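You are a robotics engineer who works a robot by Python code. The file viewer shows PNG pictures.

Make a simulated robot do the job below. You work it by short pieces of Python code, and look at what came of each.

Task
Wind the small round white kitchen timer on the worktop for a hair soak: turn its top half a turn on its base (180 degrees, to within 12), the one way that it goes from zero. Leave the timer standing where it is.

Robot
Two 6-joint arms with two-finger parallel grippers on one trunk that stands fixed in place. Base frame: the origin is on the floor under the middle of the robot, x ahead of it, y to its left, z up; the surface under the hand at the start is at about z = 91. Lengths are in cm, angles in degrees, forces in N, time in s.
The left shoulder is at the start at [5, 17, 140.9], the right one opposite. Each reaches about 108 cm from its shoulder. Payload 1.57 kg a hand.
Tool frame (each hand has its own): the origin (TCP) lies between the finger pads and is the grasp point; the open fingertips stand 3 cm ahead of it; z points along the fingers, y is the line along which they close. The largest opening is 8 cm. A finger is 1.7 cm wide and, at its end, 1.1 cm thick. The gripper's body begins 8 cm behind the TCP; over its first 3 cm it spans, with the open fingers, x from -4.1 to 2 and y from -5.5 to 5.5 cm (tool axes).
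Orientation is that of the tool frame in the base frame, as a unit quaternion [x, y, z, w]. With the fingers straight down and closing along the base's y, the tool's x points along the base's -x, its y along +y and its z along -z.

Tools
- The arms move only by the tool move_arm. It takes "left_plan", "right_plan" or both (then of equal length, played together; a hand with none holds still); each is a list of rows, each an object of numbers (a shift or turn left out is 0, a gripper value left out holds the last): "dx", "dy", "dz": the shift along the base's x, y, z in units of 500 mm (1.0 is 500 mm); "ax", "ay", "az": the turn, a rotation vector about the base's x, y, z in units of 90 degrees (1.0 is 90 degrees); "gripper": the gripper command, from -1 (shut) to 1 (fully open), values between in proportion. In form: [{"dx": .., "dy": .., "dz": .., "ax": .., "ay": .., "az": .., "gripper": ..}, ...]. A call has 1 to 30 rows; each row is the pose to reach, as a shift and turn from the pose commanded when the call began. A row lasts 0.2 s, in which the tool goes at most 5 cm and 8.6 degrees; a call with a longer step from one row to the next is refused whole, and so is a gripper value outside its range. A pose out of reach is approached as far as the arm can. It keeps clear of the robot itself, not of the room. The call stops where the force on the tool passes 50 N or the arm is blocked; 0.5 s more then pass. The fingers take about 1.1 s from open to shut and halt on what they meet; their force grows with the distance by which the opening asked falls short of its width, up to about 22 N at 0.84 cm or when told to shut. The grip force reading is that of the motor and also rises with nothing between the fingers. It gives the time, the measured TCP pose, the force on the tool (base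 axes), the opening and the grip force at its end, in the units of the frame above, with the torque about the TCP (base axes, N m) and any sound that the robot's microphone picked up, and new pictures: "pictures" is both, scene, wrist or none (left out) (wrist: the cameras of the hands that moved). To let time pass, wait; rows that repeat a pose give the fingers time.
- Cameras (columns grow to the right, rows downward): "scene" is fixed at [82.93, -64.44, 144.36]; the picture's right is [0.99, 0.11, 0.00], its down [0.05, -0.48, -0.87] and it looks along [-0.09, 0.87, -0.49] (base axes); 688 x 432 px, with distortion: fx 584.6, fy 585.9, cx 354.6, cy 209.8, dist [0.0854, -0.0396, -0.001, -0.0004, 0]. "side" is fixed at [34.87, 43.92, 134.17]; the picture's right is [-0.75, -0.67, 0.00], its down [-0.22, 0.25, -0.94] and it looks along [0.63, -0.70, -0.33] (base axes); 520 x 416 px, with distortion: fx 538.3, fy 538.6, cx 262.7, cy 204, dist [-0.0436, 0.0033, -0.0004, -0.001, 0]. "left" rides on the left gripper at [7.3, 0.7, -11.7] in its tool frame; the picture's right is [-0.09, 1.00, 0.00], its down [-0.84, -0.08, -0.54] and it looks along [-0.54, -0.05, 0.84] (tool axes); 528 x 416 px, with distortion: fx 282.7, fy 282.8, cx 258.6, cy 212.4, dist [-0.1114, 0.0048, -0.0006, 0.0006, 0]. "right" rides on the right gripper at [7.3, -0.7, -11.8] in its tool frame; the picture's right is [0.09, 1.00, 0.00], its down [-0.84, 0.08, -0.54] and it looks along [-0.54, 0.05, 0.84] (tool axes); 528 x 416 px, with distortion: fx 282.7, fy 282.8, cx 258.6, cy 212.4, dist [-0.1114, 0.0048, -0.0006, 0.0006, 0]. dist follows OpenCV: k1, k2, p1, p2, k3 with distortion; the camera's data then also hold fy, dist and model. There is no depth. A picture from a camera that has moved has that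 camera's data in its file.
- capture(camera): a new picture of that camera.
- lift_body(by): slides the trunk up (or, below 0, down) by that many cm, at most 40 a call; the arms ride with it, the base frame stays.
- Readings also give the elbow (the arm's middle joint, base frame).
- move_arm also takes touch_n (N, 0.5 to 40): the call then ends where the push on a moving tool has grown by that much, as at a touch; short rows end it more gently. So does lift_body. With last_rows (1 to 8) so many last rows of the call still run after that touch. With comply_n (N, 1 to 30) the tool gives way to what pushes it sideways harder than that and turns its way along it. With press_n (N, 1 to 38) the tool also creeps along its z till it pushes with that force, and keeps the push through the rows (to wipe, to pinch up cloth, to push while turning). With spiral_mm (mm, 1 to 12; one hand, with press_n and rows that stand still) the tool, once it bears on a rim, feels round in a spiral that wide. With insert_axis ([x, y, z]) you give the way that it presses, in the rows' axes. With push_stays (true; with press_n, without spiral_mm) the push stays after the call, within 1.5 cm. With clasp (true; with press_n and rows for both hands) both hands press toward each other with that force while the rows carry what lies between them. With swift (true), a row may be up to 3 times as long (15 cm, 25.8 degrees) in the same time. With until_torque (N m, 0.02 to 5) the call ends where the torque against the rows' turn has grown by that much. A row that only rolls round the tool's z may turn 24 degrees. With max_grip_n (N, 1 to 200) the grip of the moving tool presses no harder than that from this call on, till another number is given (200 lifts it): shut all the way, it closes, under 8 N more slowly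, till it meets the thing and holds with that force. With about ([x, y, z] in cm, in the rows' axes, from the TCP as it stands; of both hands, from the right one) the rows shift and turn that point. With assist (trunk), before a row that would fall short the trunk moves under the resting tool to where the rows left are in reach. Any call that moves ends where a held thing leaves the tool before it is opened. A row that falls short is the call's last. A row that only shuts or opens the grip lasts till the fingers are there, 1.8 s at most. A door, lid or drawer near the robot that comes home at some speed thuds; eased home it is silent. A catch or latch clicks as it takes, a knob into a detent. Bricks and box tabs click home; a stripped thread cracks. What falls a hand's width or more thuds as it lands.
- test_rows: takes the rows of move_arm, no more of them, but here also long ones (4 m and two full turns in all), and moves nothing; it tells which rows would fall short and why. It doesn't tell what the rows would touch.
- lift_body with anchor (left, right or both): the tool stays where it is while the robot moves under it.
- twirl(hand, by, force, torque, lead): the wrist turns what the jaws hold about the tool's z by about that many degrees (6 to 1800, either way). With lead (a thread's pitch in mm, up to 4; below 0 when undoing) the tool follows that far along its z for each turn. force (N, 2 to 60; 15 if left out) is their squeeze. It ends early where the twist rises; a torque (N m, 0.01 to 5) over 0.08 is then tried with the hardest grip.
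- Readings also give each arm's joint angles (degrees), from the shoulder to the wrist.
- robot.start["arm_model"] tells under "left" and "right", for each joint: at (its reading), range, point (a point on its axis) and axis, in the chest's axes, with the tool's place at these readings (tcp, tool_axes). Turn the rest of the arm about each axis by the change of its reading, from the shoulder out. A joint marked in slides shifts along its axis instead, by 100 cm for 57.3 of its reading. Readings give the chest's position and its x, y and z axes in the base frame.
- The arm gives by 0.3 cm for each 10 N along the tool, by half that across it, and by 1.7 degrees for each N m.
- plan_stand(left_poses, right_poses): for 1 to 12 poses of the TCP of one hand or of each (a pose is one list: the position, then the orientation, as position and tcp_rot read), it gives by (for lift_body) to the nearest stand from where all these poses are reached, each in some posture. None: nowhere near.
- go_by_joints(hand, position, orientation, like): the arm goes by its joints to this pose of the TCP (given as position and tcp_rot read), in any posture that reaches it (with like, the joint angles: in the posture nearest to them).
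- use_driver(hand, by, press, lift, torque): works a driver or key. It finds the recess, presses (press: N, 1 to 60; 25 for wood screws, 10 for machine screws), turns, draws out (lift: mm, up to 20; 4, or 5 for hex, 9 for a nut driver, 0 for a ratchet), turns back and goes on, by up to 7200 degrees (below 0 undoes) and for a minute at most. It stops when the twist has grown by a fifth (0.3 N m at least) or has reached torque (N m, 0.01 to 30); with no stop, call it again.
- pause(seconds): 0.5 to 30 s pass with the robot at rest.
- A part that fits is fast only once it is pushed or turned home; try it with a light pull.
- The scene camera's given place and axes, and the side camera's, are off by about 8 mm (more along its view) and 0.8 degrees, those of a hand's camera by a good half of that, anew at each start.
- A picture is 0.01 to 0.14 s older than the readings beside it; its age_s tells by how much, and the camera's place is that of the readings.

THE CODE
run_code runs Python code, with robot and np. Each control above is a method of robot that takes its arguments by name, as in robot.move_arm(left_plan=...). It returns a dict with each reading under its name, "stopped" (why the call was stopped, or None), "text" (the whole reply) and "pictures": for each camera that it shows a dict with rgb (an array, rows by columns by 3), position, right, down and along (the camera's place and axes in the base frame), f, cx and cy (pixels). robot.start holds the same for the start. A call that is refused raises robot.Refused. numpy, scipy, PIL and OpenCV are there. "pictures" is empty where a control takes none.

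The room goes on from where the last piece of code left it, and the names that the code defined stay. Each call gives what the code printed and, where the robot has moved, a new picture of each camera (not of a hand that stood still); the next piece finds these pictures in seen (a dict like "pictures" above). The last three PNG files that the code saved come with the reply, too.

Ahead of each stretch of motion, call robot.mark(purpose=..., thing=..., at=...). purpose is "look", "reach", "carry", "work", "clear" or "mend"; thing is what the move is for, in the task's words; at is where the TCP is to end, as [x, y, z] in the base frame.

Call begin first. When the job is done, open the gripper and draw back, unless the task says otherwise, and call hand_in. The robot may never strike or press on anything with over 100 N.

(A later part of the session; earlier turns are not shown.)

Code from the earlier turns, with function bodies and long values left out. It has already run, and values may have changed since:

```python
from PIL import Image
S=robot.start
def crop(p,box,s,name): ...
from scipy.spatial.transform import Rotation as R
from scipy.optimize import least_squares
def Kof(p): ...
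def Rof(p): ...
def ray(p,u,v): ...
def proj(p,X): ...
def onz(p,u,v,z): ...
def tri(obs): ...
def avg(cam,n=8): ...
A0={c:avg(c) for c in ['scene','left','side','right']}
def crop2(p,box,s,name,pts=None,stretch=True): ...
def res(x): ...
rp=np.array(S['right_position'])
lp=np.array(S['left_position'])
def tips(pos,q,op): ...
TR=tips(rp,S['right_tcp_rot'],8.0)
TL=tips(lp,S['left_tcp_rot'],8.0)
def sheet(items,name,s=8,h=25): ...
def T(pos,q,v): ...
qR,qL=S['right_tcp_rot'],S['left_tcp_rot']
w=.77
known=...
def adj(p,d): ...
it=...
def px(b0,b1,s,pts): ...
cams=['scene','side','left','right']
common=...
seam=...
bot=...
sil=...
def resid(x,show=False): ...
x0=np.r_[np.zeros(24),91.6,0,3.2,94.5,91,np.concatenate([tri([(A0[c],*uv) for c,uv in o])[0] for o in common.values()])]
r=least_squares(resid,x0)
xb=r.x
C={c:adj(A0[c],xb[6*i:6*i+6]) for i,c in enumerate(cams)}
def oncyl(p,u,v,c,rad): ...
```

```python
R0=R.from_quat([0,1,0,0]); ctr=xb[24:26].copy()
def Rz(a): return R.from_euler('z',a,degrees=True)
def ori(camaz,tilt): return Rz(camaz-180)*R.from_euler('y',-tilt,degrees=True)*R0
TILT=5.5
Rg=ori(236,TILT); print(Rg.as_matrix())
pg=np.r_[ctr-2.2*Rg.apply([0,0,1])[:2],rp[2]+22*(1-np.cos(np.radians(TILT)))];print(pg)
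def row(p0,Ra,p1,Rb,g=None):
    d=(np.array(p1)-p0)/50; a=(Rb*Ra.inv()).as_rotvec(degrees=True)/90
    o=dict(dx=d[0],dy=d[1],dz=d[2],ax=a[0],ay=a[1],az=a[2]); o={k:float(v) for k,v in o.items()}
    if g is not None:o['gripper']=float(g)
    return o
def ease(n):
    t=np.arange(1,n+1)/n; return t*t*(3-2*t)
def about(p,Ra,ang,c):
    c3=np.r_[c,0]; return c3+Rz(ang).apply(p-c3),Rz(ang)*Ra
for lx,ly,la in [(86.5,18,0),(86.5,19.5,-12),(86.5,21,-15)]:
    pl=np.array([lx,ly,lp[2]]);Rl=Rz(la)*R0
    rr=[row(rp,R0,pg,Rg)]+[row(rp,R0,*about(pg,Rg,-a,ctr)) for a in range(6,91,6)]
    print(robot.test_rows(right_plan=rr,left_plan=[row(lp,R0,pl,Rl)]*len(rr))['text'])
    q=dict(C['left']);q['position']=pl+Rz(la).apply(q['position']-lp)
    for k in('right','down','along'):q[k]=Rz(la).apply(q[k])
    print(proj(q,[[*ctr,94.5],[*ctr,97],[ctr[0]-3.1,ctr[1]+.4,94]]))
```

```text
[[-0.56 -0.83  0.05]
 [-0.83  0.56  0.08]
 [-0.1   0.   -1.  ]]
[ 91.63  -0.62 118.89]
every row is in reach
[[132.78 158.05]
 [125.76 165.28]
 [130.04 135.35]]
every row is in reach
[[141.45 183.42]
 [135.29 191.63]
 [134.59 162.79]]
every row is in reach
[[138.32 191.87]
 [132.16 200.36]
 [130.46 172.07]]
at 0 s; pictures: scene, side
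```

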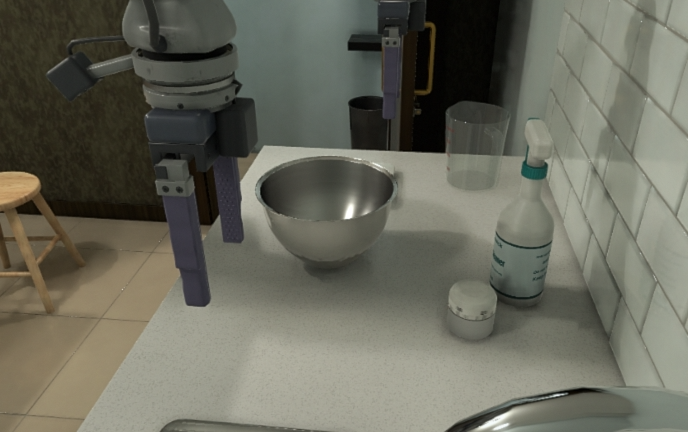

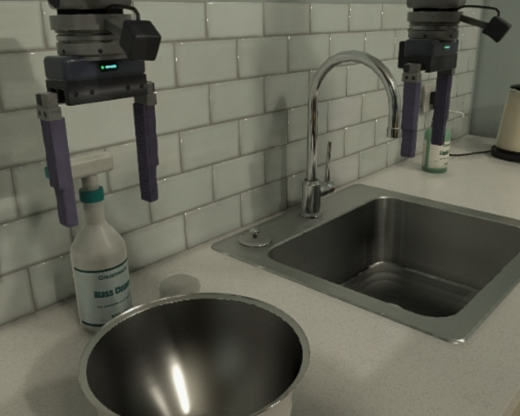

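```python
from scipy.spatial.transform import Slerp
def path(p0,Ra,p1,Rb,n,g=None):
    sl=Slerp([0,1],R.concatenate([Ra,Rb]))
    return [row(p0,Ra,p0+(np.array(p1)-p0)*s,sl(s),g) for s in ease(n)]
pl=np.array([86.5,19.5,lp[2]]);Rl=Rz(-7)*R0
rr=path(rp,R0,pg,Rg,14);ll=path(lp,R0,pl,Rl,14)
t=robot.test_rows(right_plan=rr,left_plan=ll)['text'];print(t)
if t.startswith('every'):
    robot.mark(purpose='reach',thing='kitchen timer',at=[float(pg[0]),float(pg[1]),98.0])
    m1=robot.move_arm(right_plan=rr,left_plan=ll);print(m1['text'])
```

```text
every row is in reach
clock: 4.0
left_position: [86.47, 19.54, 118.8]
left_tcp_rot: [0.062, 0.998, 0.001, 0.002]
left_ft_force: [0.1, -0.2, -0.4]
left_moment: [0.02, 0.0, -0.01]
left_opening: 8.01
left_grasp_force: 0.0
left_joint angles: [1.8, 0.0, 11.0, 12.6, 0.0, -89.8, -8.8]
left_elbow: [75.94, 19.31, 140.97]
right_position: [91.53, -0.58, 118.88]
right_tcp_rot: [-0.467, 0.883, 0.024, 0.041]
right_ft_force: [-0.7, -0.6, 0.3]
right_moment: [0.0, 0.0, 0.01]
right_opening: 8.01
right_grasp_force: 0.1
right_joint angles: [-9.7, 0.0, 13.1, 13.6, 4.2, -86.4, -46.2]
right_elbow: [80.58, -3.89, 140.93]
left joints allow a turn about the tool's z of: [160.0, -180.0]
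right joints allow a turn about the tool's z of: [210.0, -120.0]
trunk travel left (down, up): [-91.4, 5.6]
chest position: [0.21, 0.1, 140.86]
chest axes: [[1.0, 0.0, -0.0012], [0.0, 1.0, -0.0002], [0.0012, 0.0002, 1.0]]
at 4 s; pictures: scene, right, left, side
```

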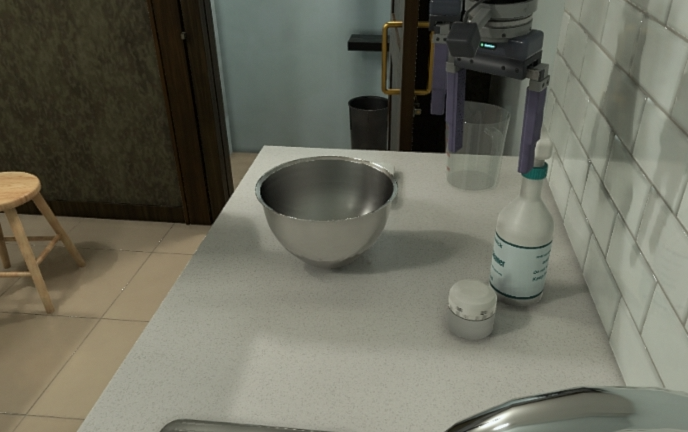

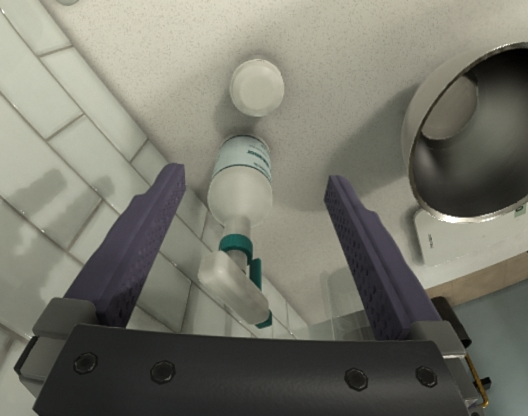

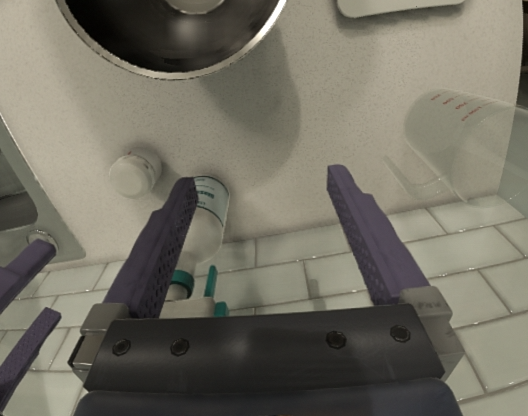

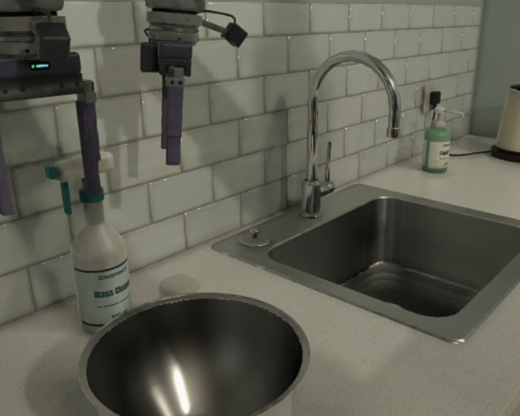

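```python
D={c:xb[6*i:6*i+6].copy() for i,c in enumerate(cams)}
A1={c:avg(c,6) for c in cams}; C1={c:adj(A1[c],D[c]) for c in cams}
def circ(c,rad,z,n=36):
    a=np.linspace(0,2*np.pi,n,endpoint=False); return np.c_[c[0]+rad*np.cos(a),c[1]+rad*np.sin(a),np.full(n,z)]
mod=np.vstack([circ(ctr,3.1,94.56),circ(ctr,3.1,91.33),[[*ctr,96.95]]])
sheet([(C1['right'],proj(C1['right'],mod)),(C1['left'],proj(C1['left'],mod)),(C1['scene'],proj(C1['scene'],mod)),(C1['side'],proj(C1['side'],mod))],'a.png',s=6,h=38)
print('nozzle',tri([(C1['side'],50,173),(C1['right'],265,320),(C1['left'],225,312)]))
print('trigger',tri([(C1['side'],69,213),(C1['right'],256,260),(C1['left'],213,266)]))
print('head rear corners',onz(C1['right'],222,256,116),onz(C1['right'],200,280,116))
print('jug handle',tri([(C1['left'],415,194),(C1['scene'],497,133)]))
crop2(A1['scene'],(435,270,510,350),12,'b.png')
```

```text
(np.int64(220), np.int64(43), np.int64(296), np.int64(119)) [[235.1, 97.7], [237.8, 101.4], [241.0, 104.5], [244.6, 107.1], [248.6, 109.0], [252.9, 110.1], [257.2, 110.6], [261.6, 110.3], [265.9, 109.2], [270.0, 107.5], [273.7, 105.0], [277.0, 102.0], [279.7, 98.4], [281.9, 94.3], [283.3, 89.9], [284.0, 85.3], [283.9, 80.6], [283.0, 75.9], [281.2, 71.4], [278.7, 67.3], [275.5, 63.7], [271.7, 60.8], [267.5, 58.5], [262.8, 57.1], [258.0, 56.6], [253.2, 57.0], [248.6, 58.2], [244.2, 60.3], [240.3, 63.2], [237.0, 66.7], [234.4, 70.7], [232.5, 75.1], [231.5, 79.7], [231.2, 84.5], [231.8, 89.1], [233.1, 93.6], [236.8, 90.6], [239.3, 94.1], [242.3, 97.1], [245.7, 99.4], [249.4, 101.2], [253.3, 102.3], [257.4, 102.7], [261.4, 102.4], [265.4, 101.5], [269.2, 99.8], [272.6, 97.5], [275.7, 94.6], [278.2, 91.3], [280.2, 87.5], [281.5, 83.4], [282.1, 79.0], [282.0, 74.6], [281.1, 70.3], [279.5, 66.1], [277.2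, 62.3], [274.2, 59.0], [270.7, 56.2], [266.8, 54.2], [262.5, 52.9], [258.1, 52.4], [253.7, 52.7], [249.4, 53.9], [245.4, 55.8], [241.8, 58.5], [238.7, 61.7], [236.3, 65.5], [234.5, 69.6], [233.5, 73.9], [233.3, 78.3], [233.8, 82.6], [235.0, 86.8], [257.5, 90.0]]
(np.int64(98), np.int64(131), np.int64(174), np.int64(207)) [[141.4, 192.3], [144.5, 191.3], [147.2, 189.9], [149.6, 187.9], [151.4, 185.5], [152.7, 182.8], [153.5, 179.7], [153.6, 176.4], [153.0, 173.1], [151.8, 169.7], [150.1, 166.4], [147.7, 163.3], [144.9, 160.5], [141.6, 158.1], [138.1, 156.2], [134.4, 154.9], [130.6, 154.2], [126.9, 154.1], [123.4, 154.6], [120.2, 155.8], [117.4, 157.5], [115.2, 159.7], [113.5, 162.3], [112.4, 165.3], [111.9, 168.5], [112.1, 171.8], [112.9, 175.1], [114.2, 178.4], [116.1, 181.5], [118.5, 184.4], [121.3, 186.9], [124.4, 189.0], [127.7, 190.7], [131.2, 191.9], [134.7, 192.6], [138.1, 192.7], [148.4, 182.4], [151.3, 181.5], [153.9, 180.1], [156.2, 178.2], [158.0, 175.9], [159.2, 173.3], [160.0, 170.3], [160.1, 167.2], [159.6, 164.0], [158.6, 160.8], [157.0, 157.6], [154.8, 154.7], [152.2, 152.0], [149.2, 149.8], [145.9, 148.0], [142.4, 146.7], [138.9, 146.0], [135.4, 146.0], [132.1, 146.5], [129.0, 147.6], [126.4, 149.2], [124.2, 151.3], [122.5, 153.8], [121.4, 156.7], [120.9, 159.7], [121.0, 162.9], [121.7, 166.1], [122.9, 169.2], [124.7, 172.2], [126.9, 174.9], [129.5, 177.3], [132.4, 179.3], [135.5, 180.9], [138.7, 182.1], [142.0, 182.7], [145.3, 182.8], [126.2, 181.6]]
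(np.int64(432), np.int64(277), np.int64(508), np.int64(353)) [[494.9, 306.9], [494.1, 304.4], [492.7, 301.8], [490.6, 299.5], [487.9, 297.3], [484.8, 295.4], [481.3, 293.8], [477.6, 292.5], [473.6, 291.6], [469.6, 291.1], [465.7, 291.1], [461.9, 291.4], [458.4, 292.2], [455.2, 293.3], [452.5, 294.8], [450.3, 296.6], [448.7, 298.7], [447.8, 301.0], [447.6, 303.5], [448.0, 306.0], [449.2, 308.6], [451.1, 311.1], [453.6, 313.4], [456.7, 315.5], [460.3, 317.3], [464.2, 318.7], [468.4, 319.7], [472.7, 320.3], [476.9, 320.4], [480.9, 320.0], [484.7, 319.1], [488.0, 317.8], [490.7, 316.1], [492.8, 314.1], [494.2, 311.9], [494.9, 309.5], [492.2, 326.0], [491.5, 323.3], [490.1, 320.8], [488.1, 318.3], [485.5, 316.1], [482.4, 314.1], [479.0, 312.4], [475.3, 311.1], [471.5, 310.2], [467.5, 309.7], [463.7, 309.6], [460.0, 310.0], [456.5, 310.8], [453.4, 311.9], [450.7, 313.5], [448.6, 315.4], [447.0, 317.5], [446.1, 319.9], [445.8, 322.4], [446.3, 325.0], [447.4, 327.6], [449.3, 330.2], [451.7, 332.6], [454.8, 334.7], [458.2, 336.6], [462.1, 338.0], [466.2, 339.1], [470.4, 339.6], [474.5, 339.7], [478.5, 339.3], [482.2, 338.5], [485.4, 337.1], [488.1, 335.4], [490.2, 333.4], [491.6, 331.1], [492.3, 328.6], [472.8, 290.7]]
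(np.int64(143), np.int64(266), np.int64(219), np.int64(342)) [[167.2, 287.6], [164.6, 289.0], [162.4, 290.6], [160.8, 292.3], [159.7, 294.0], [159.2, 295.8], [159.4, 297.6], [160.3, 299.3], [161.7, 300.9], [163.8, 302.3], [166.4, 303.4], [169.5, 304.2], [172.9, 304.8], [176.5, 305.0], [180.3, 304.9], [184.1, 304.4], [187.8, 303.6], [191.2, 302.6], [194.2, 301.3], [196.8, 299.8], [198.8, 298.1], [200.3, 296.3], [201.1, 294.5], [201.3, 292.7], [200.9, 291.0], [199.8, 289.4], [198.2, 287.9], [196.1, 286.7], [193.5, 285.7], [190.6, 284.9], [187.3, 284.5], [183.9, 284.3], [180.4, 284.4], [176.9, 284.8], [173.4, 285.5], [170.2, 286.4], [168.7, 306.1], [166.1, 307.6], [164.0, 309.3], [162.4, 311.0], [161.3, 312.9], [160.9, 314.8], [161.1, 316.7], [161.9, 318.4], [163.4, 320.1], [165.4, 321.5], [168.0, 322.7], [171.0, 323.6], [174.4, 324.2], [178.0, 324.4], [181.7, 324.3], [185.4, 323.8], [189.0, 323.0], [192.4, 321.9], [195.4, 320.5], [197.9, 318.9], [199.9, 317.2], [201.3, 315.3], [202.1, 313.4], [202.3, 311.5], [201.9, 309.7], [200.9, 308.0], [199.3, 306.5], [197.2, 305.2], [194.6, 304.2], [191.7, 303.4], [188.5, 302.9], [185.1, 302.7], [181.7, 302.8], [178.2, 303.2], [174.8, 303.9], [171.6, 304.9], [179.3, 279.9]]
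nozzle (array([ 98.7 ,  13.59, 115.14]), [np.float64(0.15), np.float64(0.02), np.float64(0.15)])
trigger (array([ 98.61,  11.73, 109.13]), [np.float64(0.13), np.float64(0.07), np.float64(0.16)])
head rear corners [ 96.73   3.62 116.  ] [ 99.66   5.02 116.  ]
jug handle (array([ 97.06,  34.82, 105.13]), [np.float64(0.37), np.float64(0.37)])
at 4 s; pictures: t.png, a.png, b.png
```

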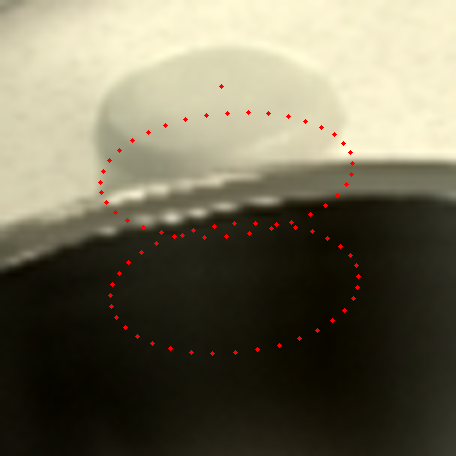

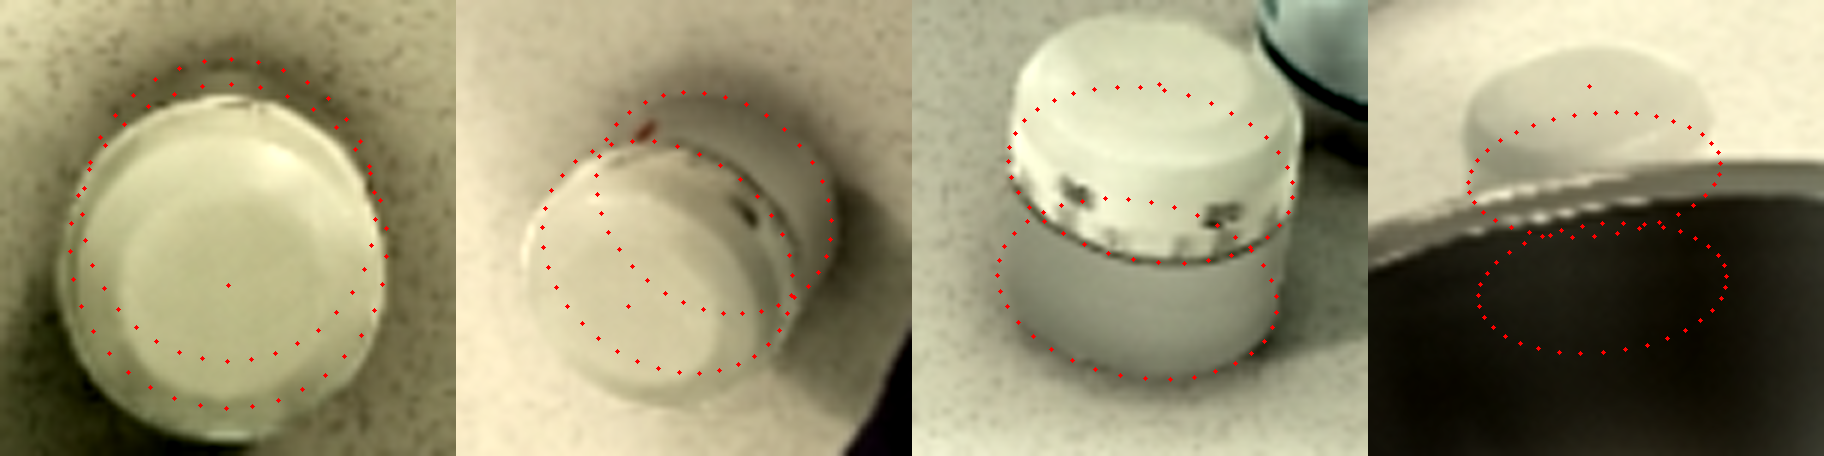

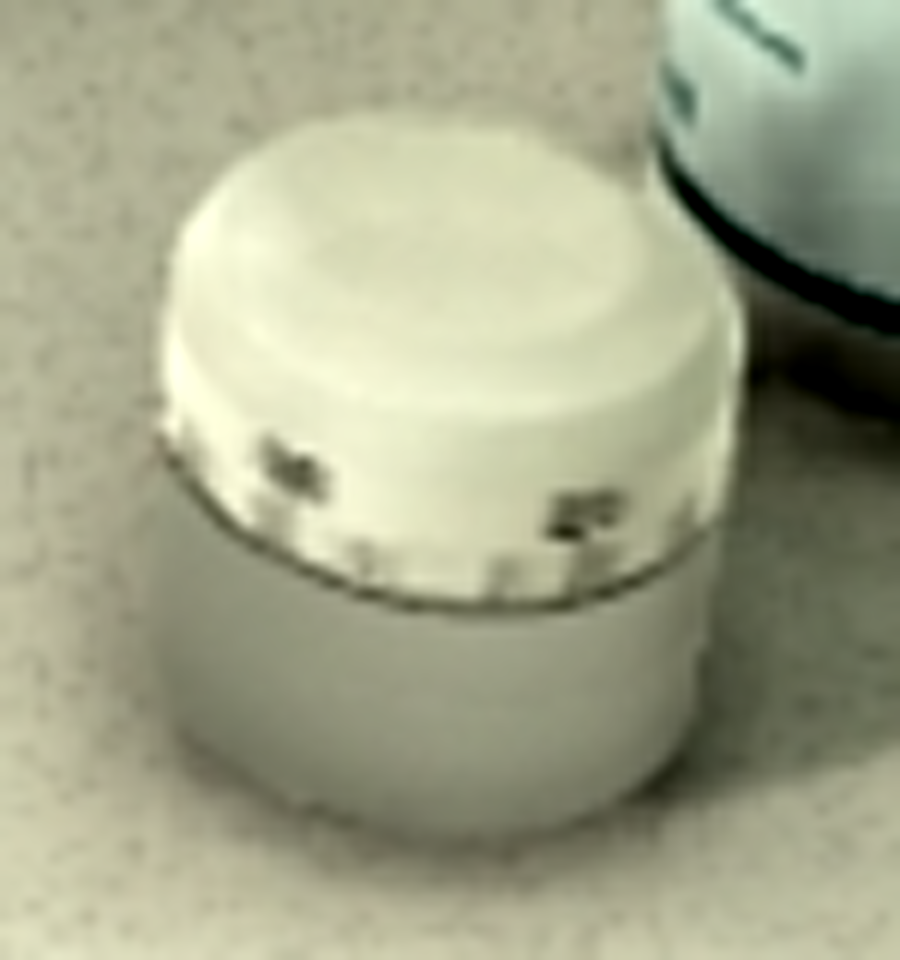

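```python
robot.mark(purpose='reach',thing='kitchen timer',at=[float(pg[0]),float(pg[1]),101.0])
m2=robot.lift_body(by=-17.9);print(m2['text'])
A2={c:avg(c,6) for c in ['scene','left','right']}; C2={c:adj(A2[c],D[c]) for c in A2}
TR=tips(m2['right_position'],m2['right_tcp_rot'],8.0)
M=np.vstack([mod,TR])
crop2(A2['right'],(160,90,360,270),5,'a.png',proj(C2['right'],M))
crop2(A2['scene'],(420,240,530,350),8,'b.png',proj(C2['scene'],M))
crop2(A2['left'],(0,190,150,350),6,'c.png',proj(C2['left'],M))
```

```text
clock: 6.6
left_position: [86.35, 19.51, 100.87]
left_tcp_rot: [0.062, 0.998, 0.0, 0.002]
left_ft_force: [0.1, 0.4, 1.0]
left_moment: [0.02, 0.0, -0.04]
left_opening: 8.01
left_grasp_force: 0.0
left_joint angles: [1.7, 0.0, 11.0, 12.6, 0.0, -89.8, -8.8]
left_elbow: [76.24, 19.11, 123.22]
right_position: [91.64, -0.52, 100.88]
right_tcp_rot: [-0.468, 0.882, 0.022, 0.044]
right_ft_force: [-0.3, 0.0, -0.1]
right_moment: [0.03, 0.0, -0.01]
right_opening: 8.01
right_grasp_force: 0.0
right_joint angles: [-9.8, 0.0, 13.1, 13.6, 3.9, -86.1, -46.2]
right_elbow: [80.69, -3.99, 122.98]
trunk travel left (down, up): [-73.5, 23.5]
chest position: [0.15, 0.19, 122.89]
chest axes: [[1.0, 0.0, -0.0011], [0.0, 1.0, -0.0002], [0.0011, 0.0002, 1.0]]
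at 7 s; pictures: scene, right, left, side, a.png, b.png, c.png
```

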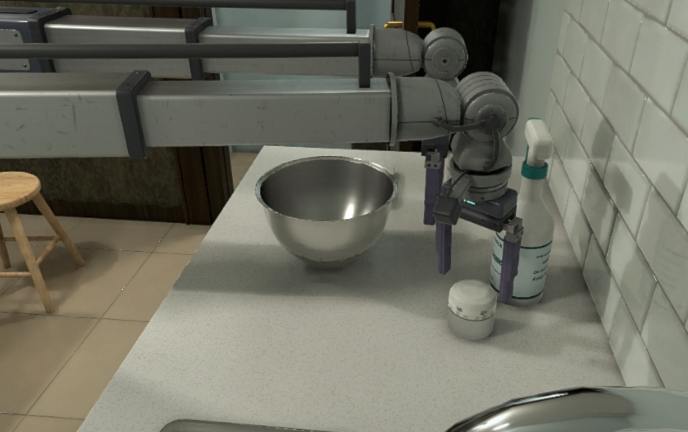

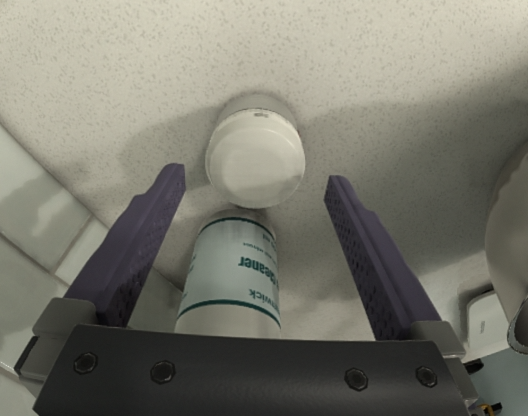

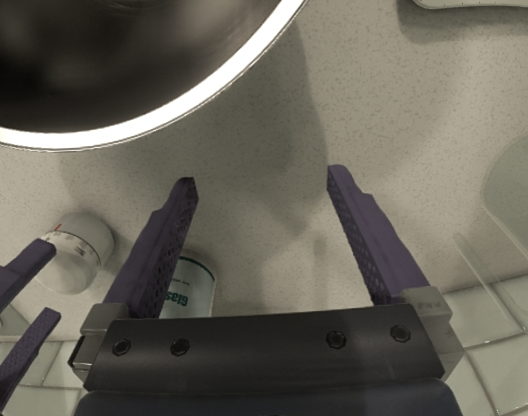

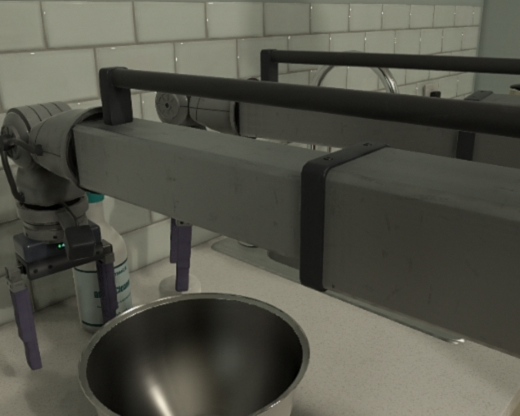

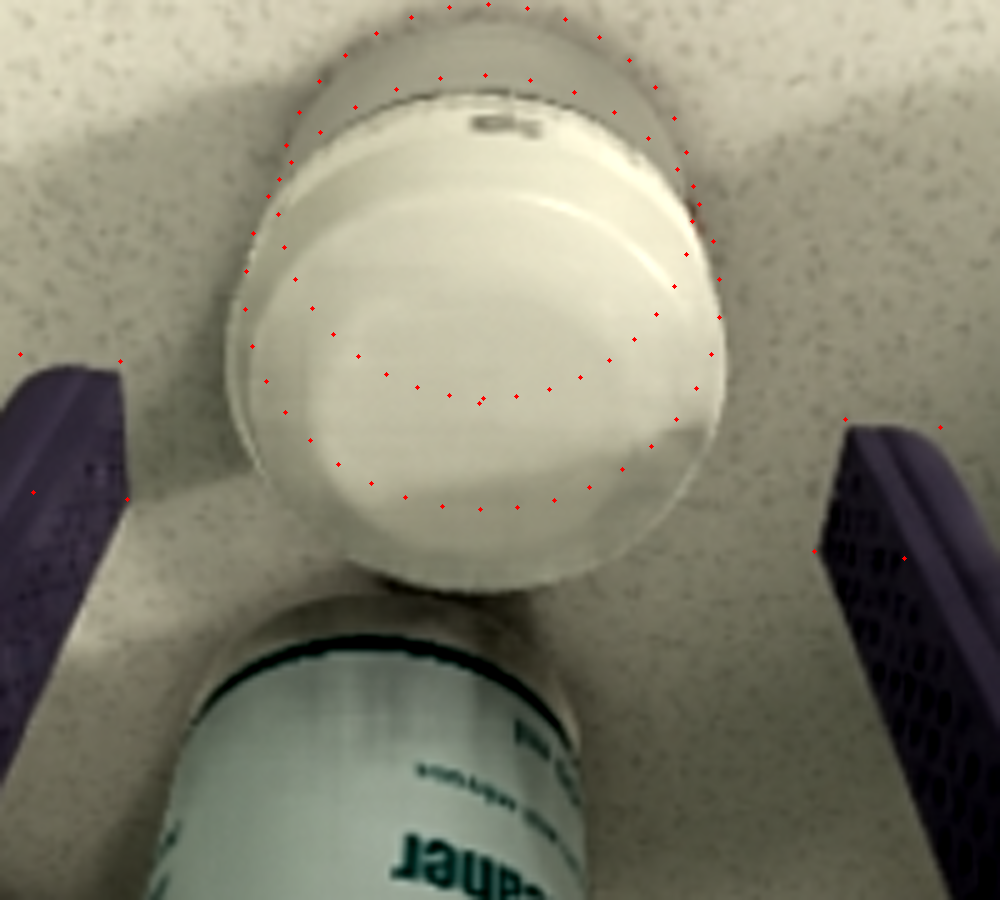

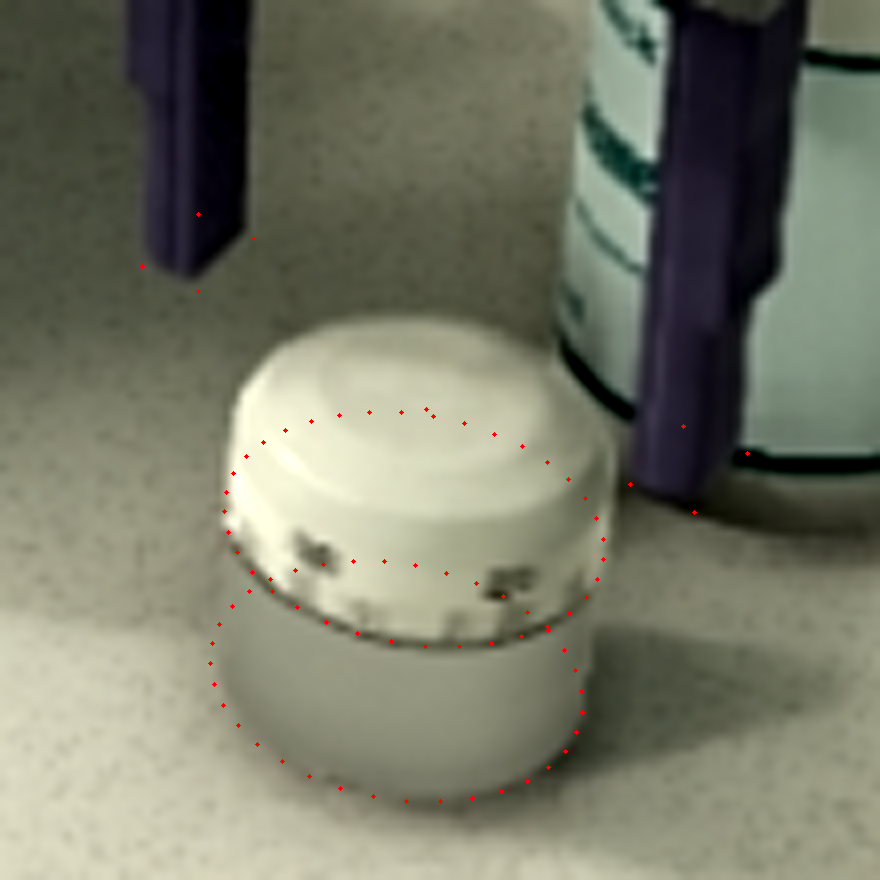

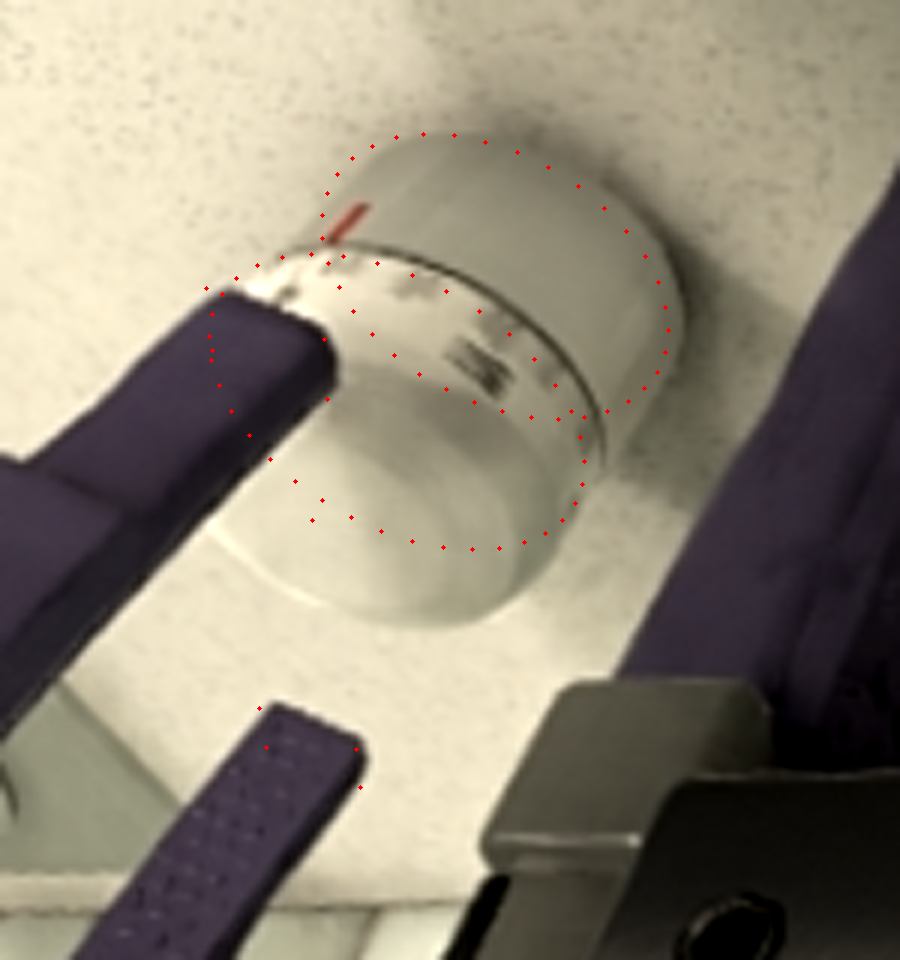

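```python
p2,q2=m2['right_position'],m2['right_tcp_rot']
known2=[('scene',T(p2,q2,[w,4,3]),px(420,240,8,[(194,281)])[0]),('scene',T(p2,q2,[-w,4,3]),px(420,240,8,[(247,232)])[0]),
('scene',T(p2,q2,[w,-4.5,3]),px(420,240,8,[(662,493)])[0]),
('left',T(p2,q2,[w,-4,3]),px(0,190,6,[(275,701)])[0]),('left',T(p2,q2,[-w,-4,3]),px(0,190,6,[(364,738)])[0]),('left',T(p2,q2,[w,4,3]),px(0,190,6,[(227,287)])[0]),('left',T(p2,q2,[-w,4,3]),px(0,190,6,[(333,332)])[0])]
seam2=[('right',q) for q in px(160,90,5,[(300,160),(345,128),(400,102),(470,92),(540,97),(590,116),(640,150),(675,190)])]+[('left',q) for q in px(0,190,6,[(295,250),(360,246),(420,261),(480,289),(530,324),(572,368),(597,414),(604,455)])]
def resid2(x):
    r=list(resid(x)*np.r_[np.ones(24),np.full(len(resid(x))-24,.7)]); Cc={c:adj(A2[c],x[6*cams.index(c):6*cams.index(c)+6]) for c in A2}
    Cc['left']=adj(Cc['left'],x[38:44]); r+=list(x[38:44]/np.array([.1,.1,.1,.15,.15,.15]))
    for c,X,uv in known2: r+=list((proj(Cc[c],X)[0]-uv)/.5)
    for c,uv in seam2: r.append((np.linalg.norm(onz(Cc[c],*uv,x[27])[:2]-x[24:26])-x[26])/.04)
    return np.array(r)
r=least_squares(resid2,np.r_[xb,np.zeros(6)]);x2=r.x
print(x2[:24].reshape(4,6),x2[24:29],x2[38:]);print(r.fun[-30:]); print(np.sqrt(np.diag(np.linalg.inv(r.jac.T@r.jac)))[24:29])
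print('grip point now',T(p2,q2,[0,0,2.4]),'tip',T(p2,q2,[0,0,3]))
D={c:x2[6*i:6*i+6].copy() for i,c in enumerate(cams)}
C2={c:adj(A2[c],D[c]) for c in A2}; C2['left']=adj(C2['left'],x2[38:44])
ctr=x2[24:26].copy();rad=x2[26];zs=x2[27]
for q in px(0,190,6,[(332,238),(364,206),(288,292),(480,368)]): print(oncyl(C2['left'],*q,ctr,rad))
print(oncyl(C2['right'],*px(160,90,5,[(507,125)])[0],ctr,rad))
for q in px(435,270,12,[(293,468),(585,515)]): print(oncyl(C2['scene'],*q,ctr,rad))
mod=np.vstack([circ(ctr,rad,zs),circ(ctr,rad,x2[28]),circ(ctr,rad*.93,96.7)])
crop2(A2['right'],(160,85,360,225),5,'a.png',proj(C2['right'],mod))
crop2(A2['scene'],(430,270,520,350),8,'b.png',proj(C2['scene'],mod))
crop2(A2['left'],(10,200,130,310),7,'c.png',proj(C2['left'],mod))
```

```text
[[-0.13  0.17  0.76  0.2  -0.12  0.54]
 [ 0.05 -0.04  0.34  0.21  0.55 -0.45]
 [-0.01  0.12 -0.6   0.08  0.29  0.43]
 [ 0.01 -0.01  0.48 -0.01  0.13 -0.05]] [91.99 -0.46  3.09 94.74 91.39] [-0.33  0.48  0.16 -0.27  0.24 -0.24]
[-0.62  1.88 -1.34  2.29 -2.08  1.43 -0.71 -5.16 -0.87 -4.69  0.92  8.38
  0.8   8.6  -0.49 -1.13 -0.52 -0.56  0.66  0.74  0.73  0.51 -2.39 -1.92
 -1.79 -1.04  0.06  0.98  1.04  0.62]
[0.03 0.03 0.03 0.05 0.1 ]
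grip point now [91.78 -0.33 98.49] tip [91.81 -0.28 97.89]
(np.float64(169.2), np.float64(94.69))
(np.float64(168.8), np.float64(93.88))
(np.float64(167.1), np.float64(95.97))
(np.float64(112.4), np.float64(95.92))
(np.float64(233.2), np.float64(95.88))
(np.float64(232.2), np.float64(95.83))
(np.float64(291.6), np.float64(95.86))
at 7 s; pictures: a.png, b.png, c.png
```

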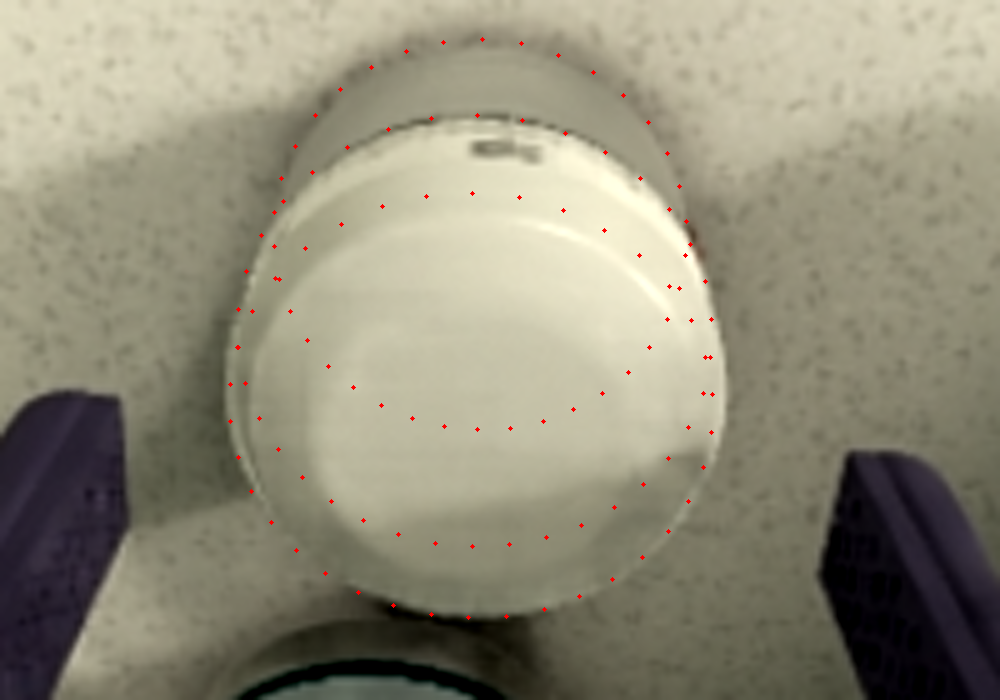

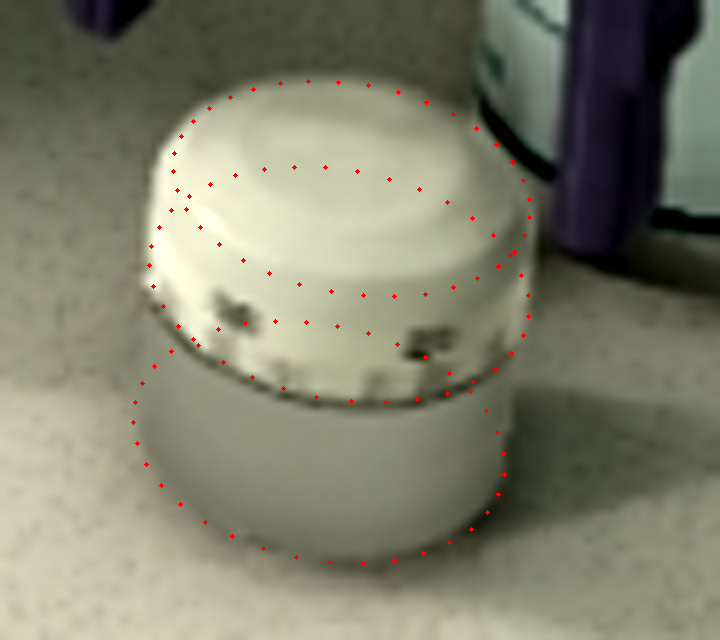

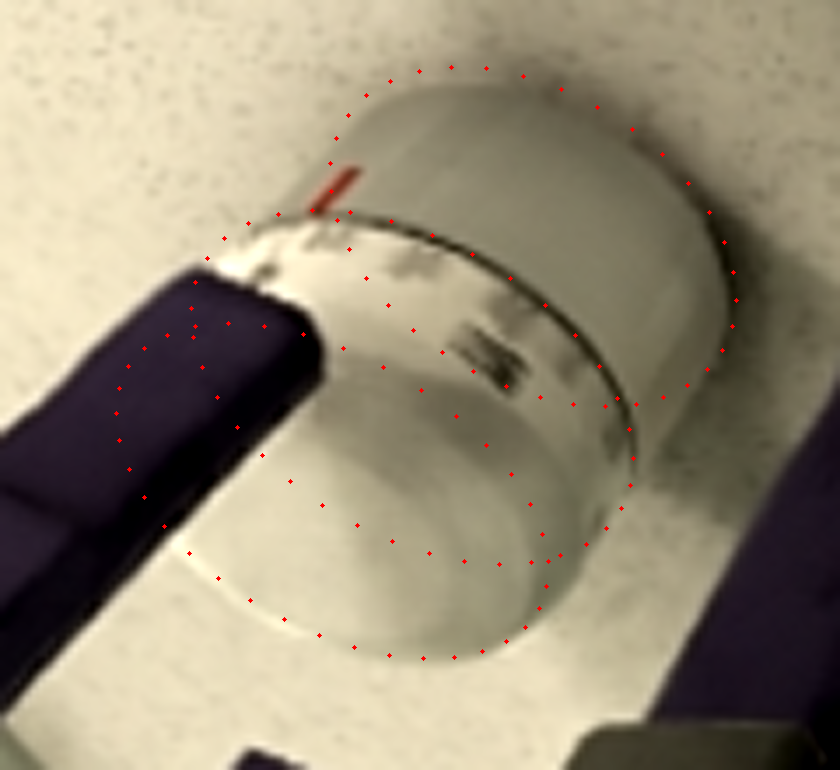

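```python
known2=known2[:5]+[('left',T(p2,q2,[0,4.9,3]),px(0,190,6,[(284,307)])[0])]
r=least_squares(resid2,np.r_[xb,np.zeros(6)],loss='soft_l1');x2=r.x
print(x2[:24].reshape(4,6),x2[24:29],x2[38:]);print(r.fun[-28:])
D={c:x2[6*i:6*i+6].copy() for i,c in enumerate(cams)}
C2={c:adj(A2[c],D[c]) for c in A2}; C2['left']=adj(C2['left'],x2[38:44])
ctr=x2[24:26].copy();rad=x2[26];zs=x2[27]
for q in px(0,190,6,[(332,238),(364,206),(288,292),(480,368)]): print(oncyl(C2['left'],*q,ctr,rad))
print(oncyl(C2['right'],*px(160,90,5,[(507,125)])[0],ctr,rad))
for q in px(435,270,12,[(293,468),(585,515)]): print(oncyl(C2['scene'],*q,ctr,rad))
e=np.r_[ctr,0]-T(p2,q2,[0,0,2.5]);e[2]=0;print('offset base',e,'tool',R.from_quat(q2).inv().apply(e))
```

```text
[[ 0.12  0.28  0.59  0.11  0.1   0.23]
 [ 0.04 -0.15  0.33  0.32  0.54 -0.37]
 [-0.05 -0.07 -0.92  0.26 -0.02  0.2 ]
 [ 0.07 -0.    0.35 -0.15 -0.03 -0.13]] [91.84 -0.39  3.09 94.48 91.24] [-0.16  0.09 -0.03  0.02  0.08  0.01]
[ 0.62  0.92 -0.14  1.31 -0.88 -0.28  0.24 -0.46 -0.24 -0.35 -0.56  1.95
  0.7  -0.46 -0.34 -0.85  0.08  0.03  0.   -0.12  0.38  0.23 -0.39 -0.44
 -0.03  0.35  0.18 -0.12]
(np.float64(173.2), np.float64(94.29))
(np.float64(172.4), np.float64(93.47))
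(np.float64(171.3), np.float64(95.6))
(np.float64(114.0), np.float64(95.69))
(np.float64(234.2), np.float64(95.71))
(np.float64(233.8), np.float64(95.71))
(np.float64(293.5), np.float64(95.65))
offset base [ 0.05 -0.07  0.  ] tool [ 0.03 -0.09 -0.  ]
at 7 s; pictures: none, as the robot has not moved
```

```python
robot.mark(purpose='reach',thing='kitchen timer',at=[float(pg[0]),float(pg[1]),97.9])
m3=robot.lift_body(by=-2.98);print(m3['text'])
f=np.array(m3['right_ft_force'])
if m3['stopped'] is None and np.linalg.norm(f)<3 and abs(m3['right_position'][2]-97.9)<.2:
    m4=robot.move_arm(right_plan=[dict(gripper=-1)],max_grip_n=18);print(m4['text'])
    A4={c:avg(c,4) for c in ['scene','left','right']}
    crop2(A4['right'],(150,95,370,275),4,'a.png');crop2(A4['scene'],(420,250,530,350),8,'b.png');crop2(A4['left'],(0,200,150,360),6,'c.png')
```

```text
clock: 7.4
left_position: [86.36, 19.5, 97.72]
left_tcp_rot: [0.062, 0.998, 0.0, 0.001]
left_ft_force: [0.4, 0.3, -0.7]
left_moment: [0.02, -0.03, 0.02]
left_opening: 8.01
left_grasp_force: 0.1
left_joint angles: [1.8, 0.0, 11.0, 12.6, 0.0, -89.8, -8.8]
left_elbow: [76.27, 19.17, 119.83]
right_position: [91.58, -0.54, 97.83]
right_tcp_rot: [-0.468, 0.882, 0.023, 0.043]
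right_ft_force: [0.4, -0.4, 0.2]
right_moment: [0.0, 0.02, -0.01]
right_opening: 8.01
right_grasp_force: 0.2
right_joint angles: [-9.8, 0.0, 13.1, 13.6, 3.9, -86.1, -46.2]
right_elbow: [80.55, -3.97, 119.92]
trunk travel left (down, up): [-70.5, 26.5]
chest position: [0.23, 0.12, 119.93]
chest axes: [[1.0, 0.0, -0.0014], [0.0, 1.0, -0.0003], [0.0014, 0.0003, 1.0]]
clock: 8.9
left_position: [86.42, 19.48, 97.95]
left_tcp_rot: [0.062, 0.998, 0.0, 0.002]
left_ft_force: [-0.3, -0.3, -0.4]
left_mean force: [0.03, 0.0, 0.13]
left_moment: [0.03, -0.01, 0.0]
left_opening: 8.01
left_grasp_force: 0.0
left_joint angles: [1.8, 0.0, 11.0, 12.6, 0.0, -89.8, -8.8]
left_elbow: [76.3, 19.14, 119.98]
right_position: [91.47, -0.46, 97.9]
right_tcp_rot: [-0.467, 0.883, 0.023, 0.041]
right_ft_force: [-0.6, -0.2, 0.7]
right_mean force: [0.31, -0.36, 0.08]
right_moment: [0.01, -0.03, -0.01]
right_opening: 6.08
right_grasp_force: 17.0
right_joint angles: [-9.8, 0.0, 13.1, 13.6, 3.9, -86.3, -46.2]
right_elbow: [80.33, -3.96, 120.09]
right joints allow a turn about the tool's z of: [210.0, -120.0]
trunk travel left (down, up): [-70.5, 26.5]
chest position: [0.19, 0.03, 119.91]
chest axes: [[1.0, 0.0, -0.0011], [0.0, 1.0, -0.0002], [0.0011, 0.0002, 1.0]]
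at 9 s; pictures: scene, right, left, side, a.png, b.png, c.png
```

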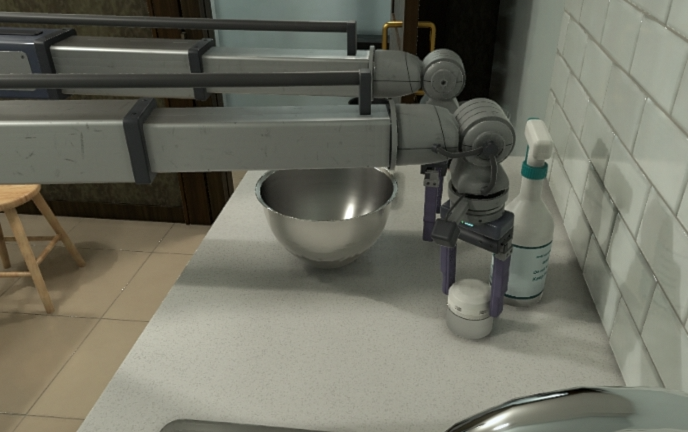

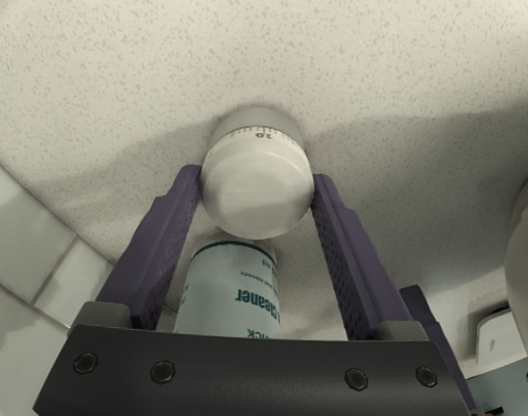

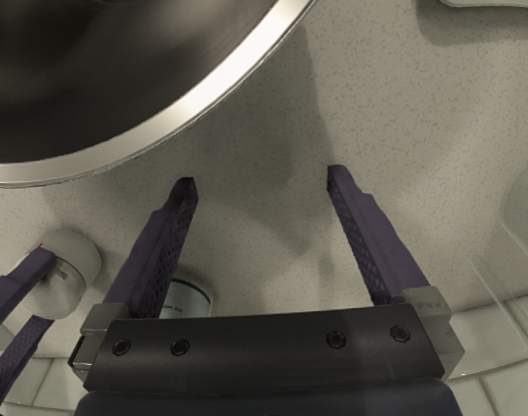

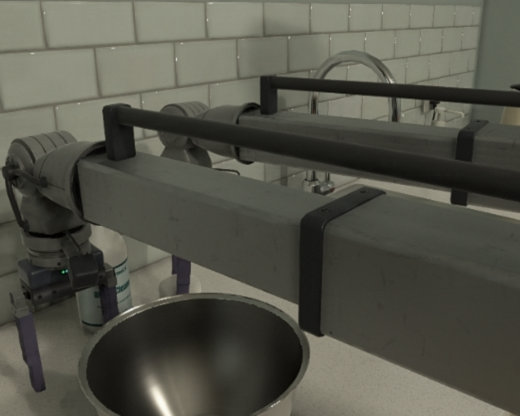

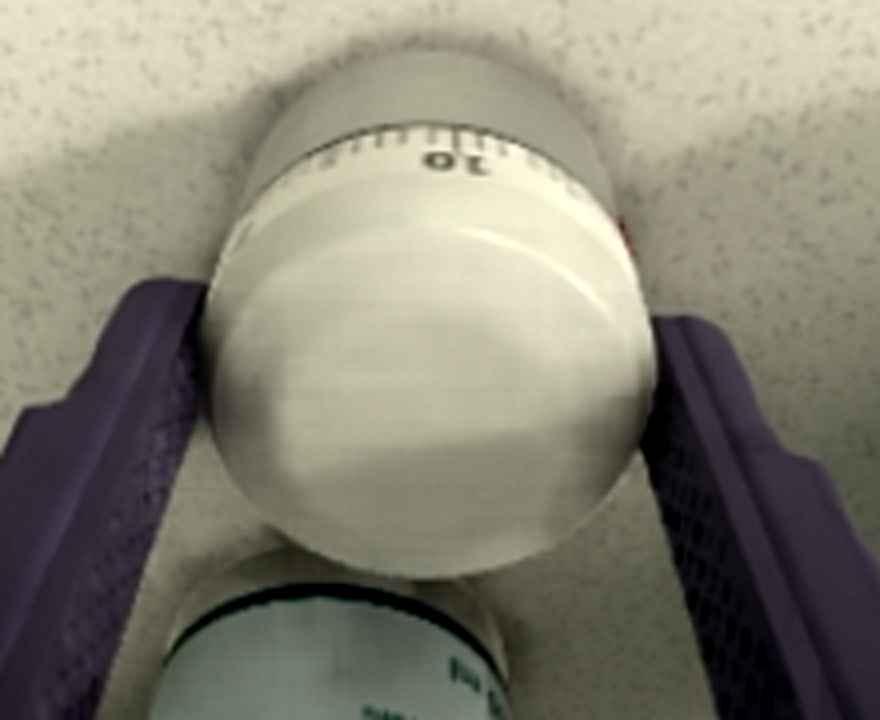

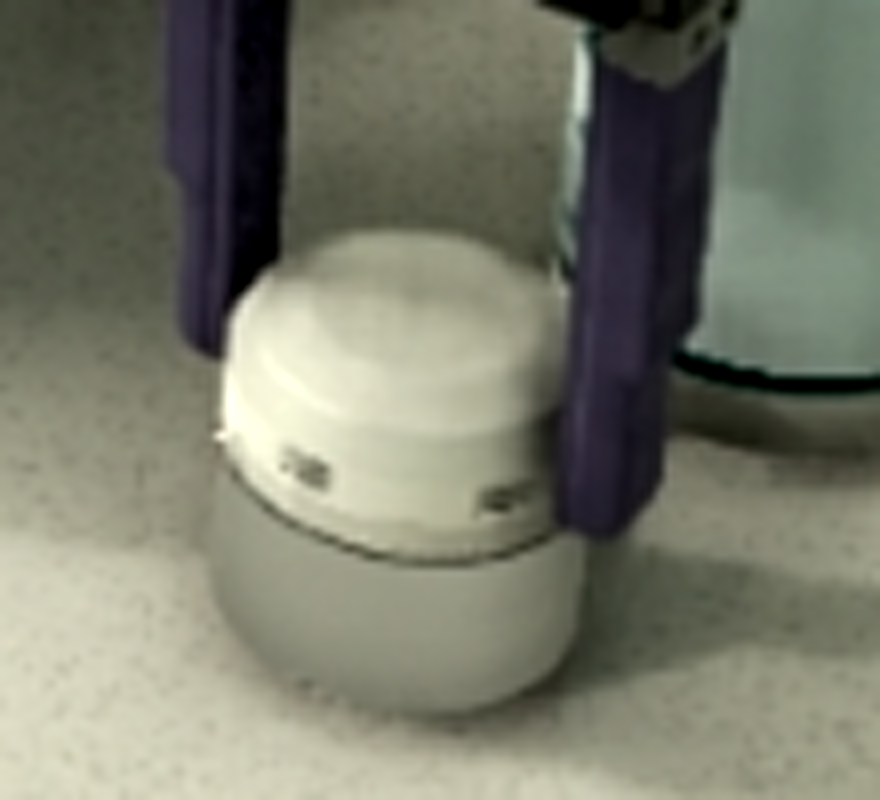

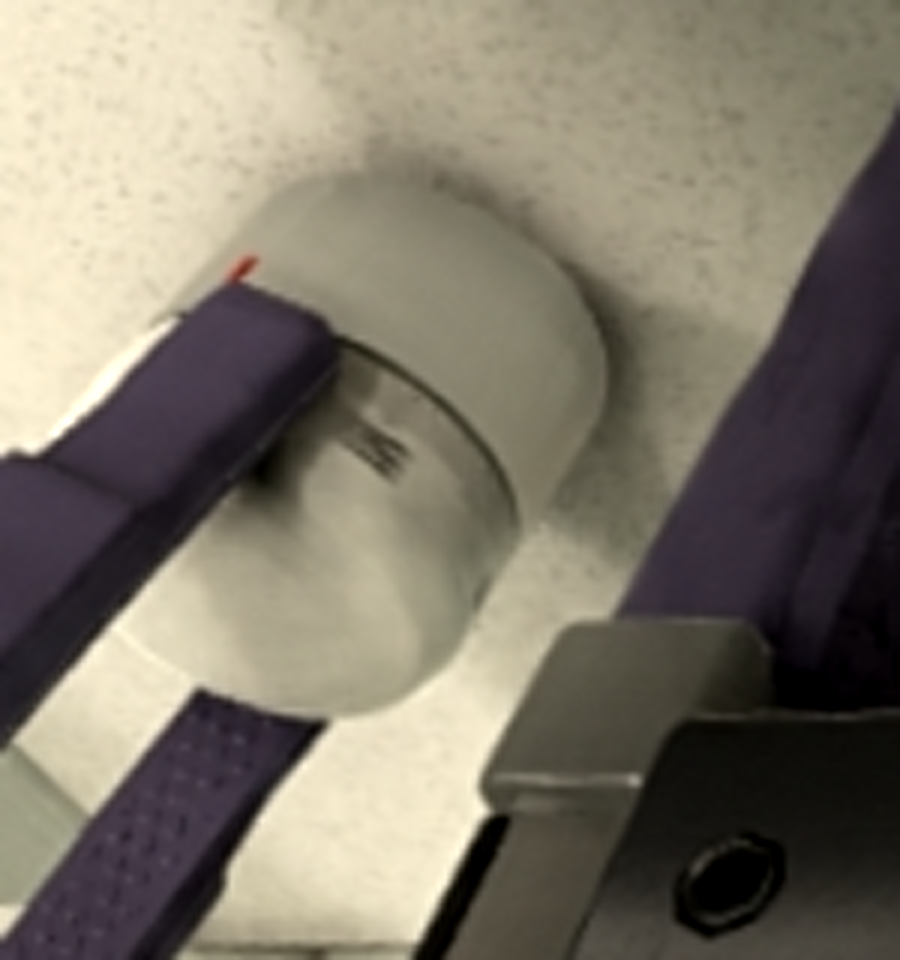

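```python
robot.mark(purpose='work',thing='kitchen timer',at=[float(pg[0]),float(pg[1]),97.8])
m5=robot.lift_body(by=-0.3);print(m5['text'])
cc=pg[:2]+0.27*np.array([np.cos(np.radians(56)),np.sin(np.radians(56))])
def stroke(a0,a1,n,g=None):
    p0,Ra=about(pg,Rg,a0,cc)
    return [row(p0,Ra,*about(pg,Rg,a0+(a1-a0)*s,cc),g) for s in ease(n)]
print(robot.test_rows(right_plan=stroke(0,-90,18))['text'])
```

```text
clock: 9.4
left_position: [86.16, 19.56, 97.84]
left_tcp_rot: [0.062, 0.998, 0.001, 0.003]
left_ft_force: [0.2, 0.2, 0.0]
left_moment: [-0.02, 0.01, 0.0]
left_opening: 8.01
left_grasp_force: 0.0
left_joint angles: [1.8, 0.0, 11.0, 12.6, 0.0, -89.8, -8.8]
left_elbow: [76.18, 19.06, 119.68]
right_position: [91.44, -0.47, 97.87]
right_tcp_rot: [-0.468, 0.883, 0.021, 0.044]
right_ft_force: [3.3, -0.8, 22.9]
right_moment: [0.03, -0.11, -0.02]
right_opening: 6.09
right_grasp_force: 16.7
right_joint angles: [-9.8, 0.0, 13.1, 13.6, 3.9, -86.0, -46.2]
right_elbow: [80.35, -3.93, 119.75]
trunk travel left (down, up): [-70.2, 26.8]
chest position: [-0.12, 0.05, 119.7]
chest axes: [[1.0, 0.0, 0.001], [0.0, 1.0, -0.0002], [-0.001, 0.0002, 1.0]]
every row is in reach
at 9 s; pictures: scene, side
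```

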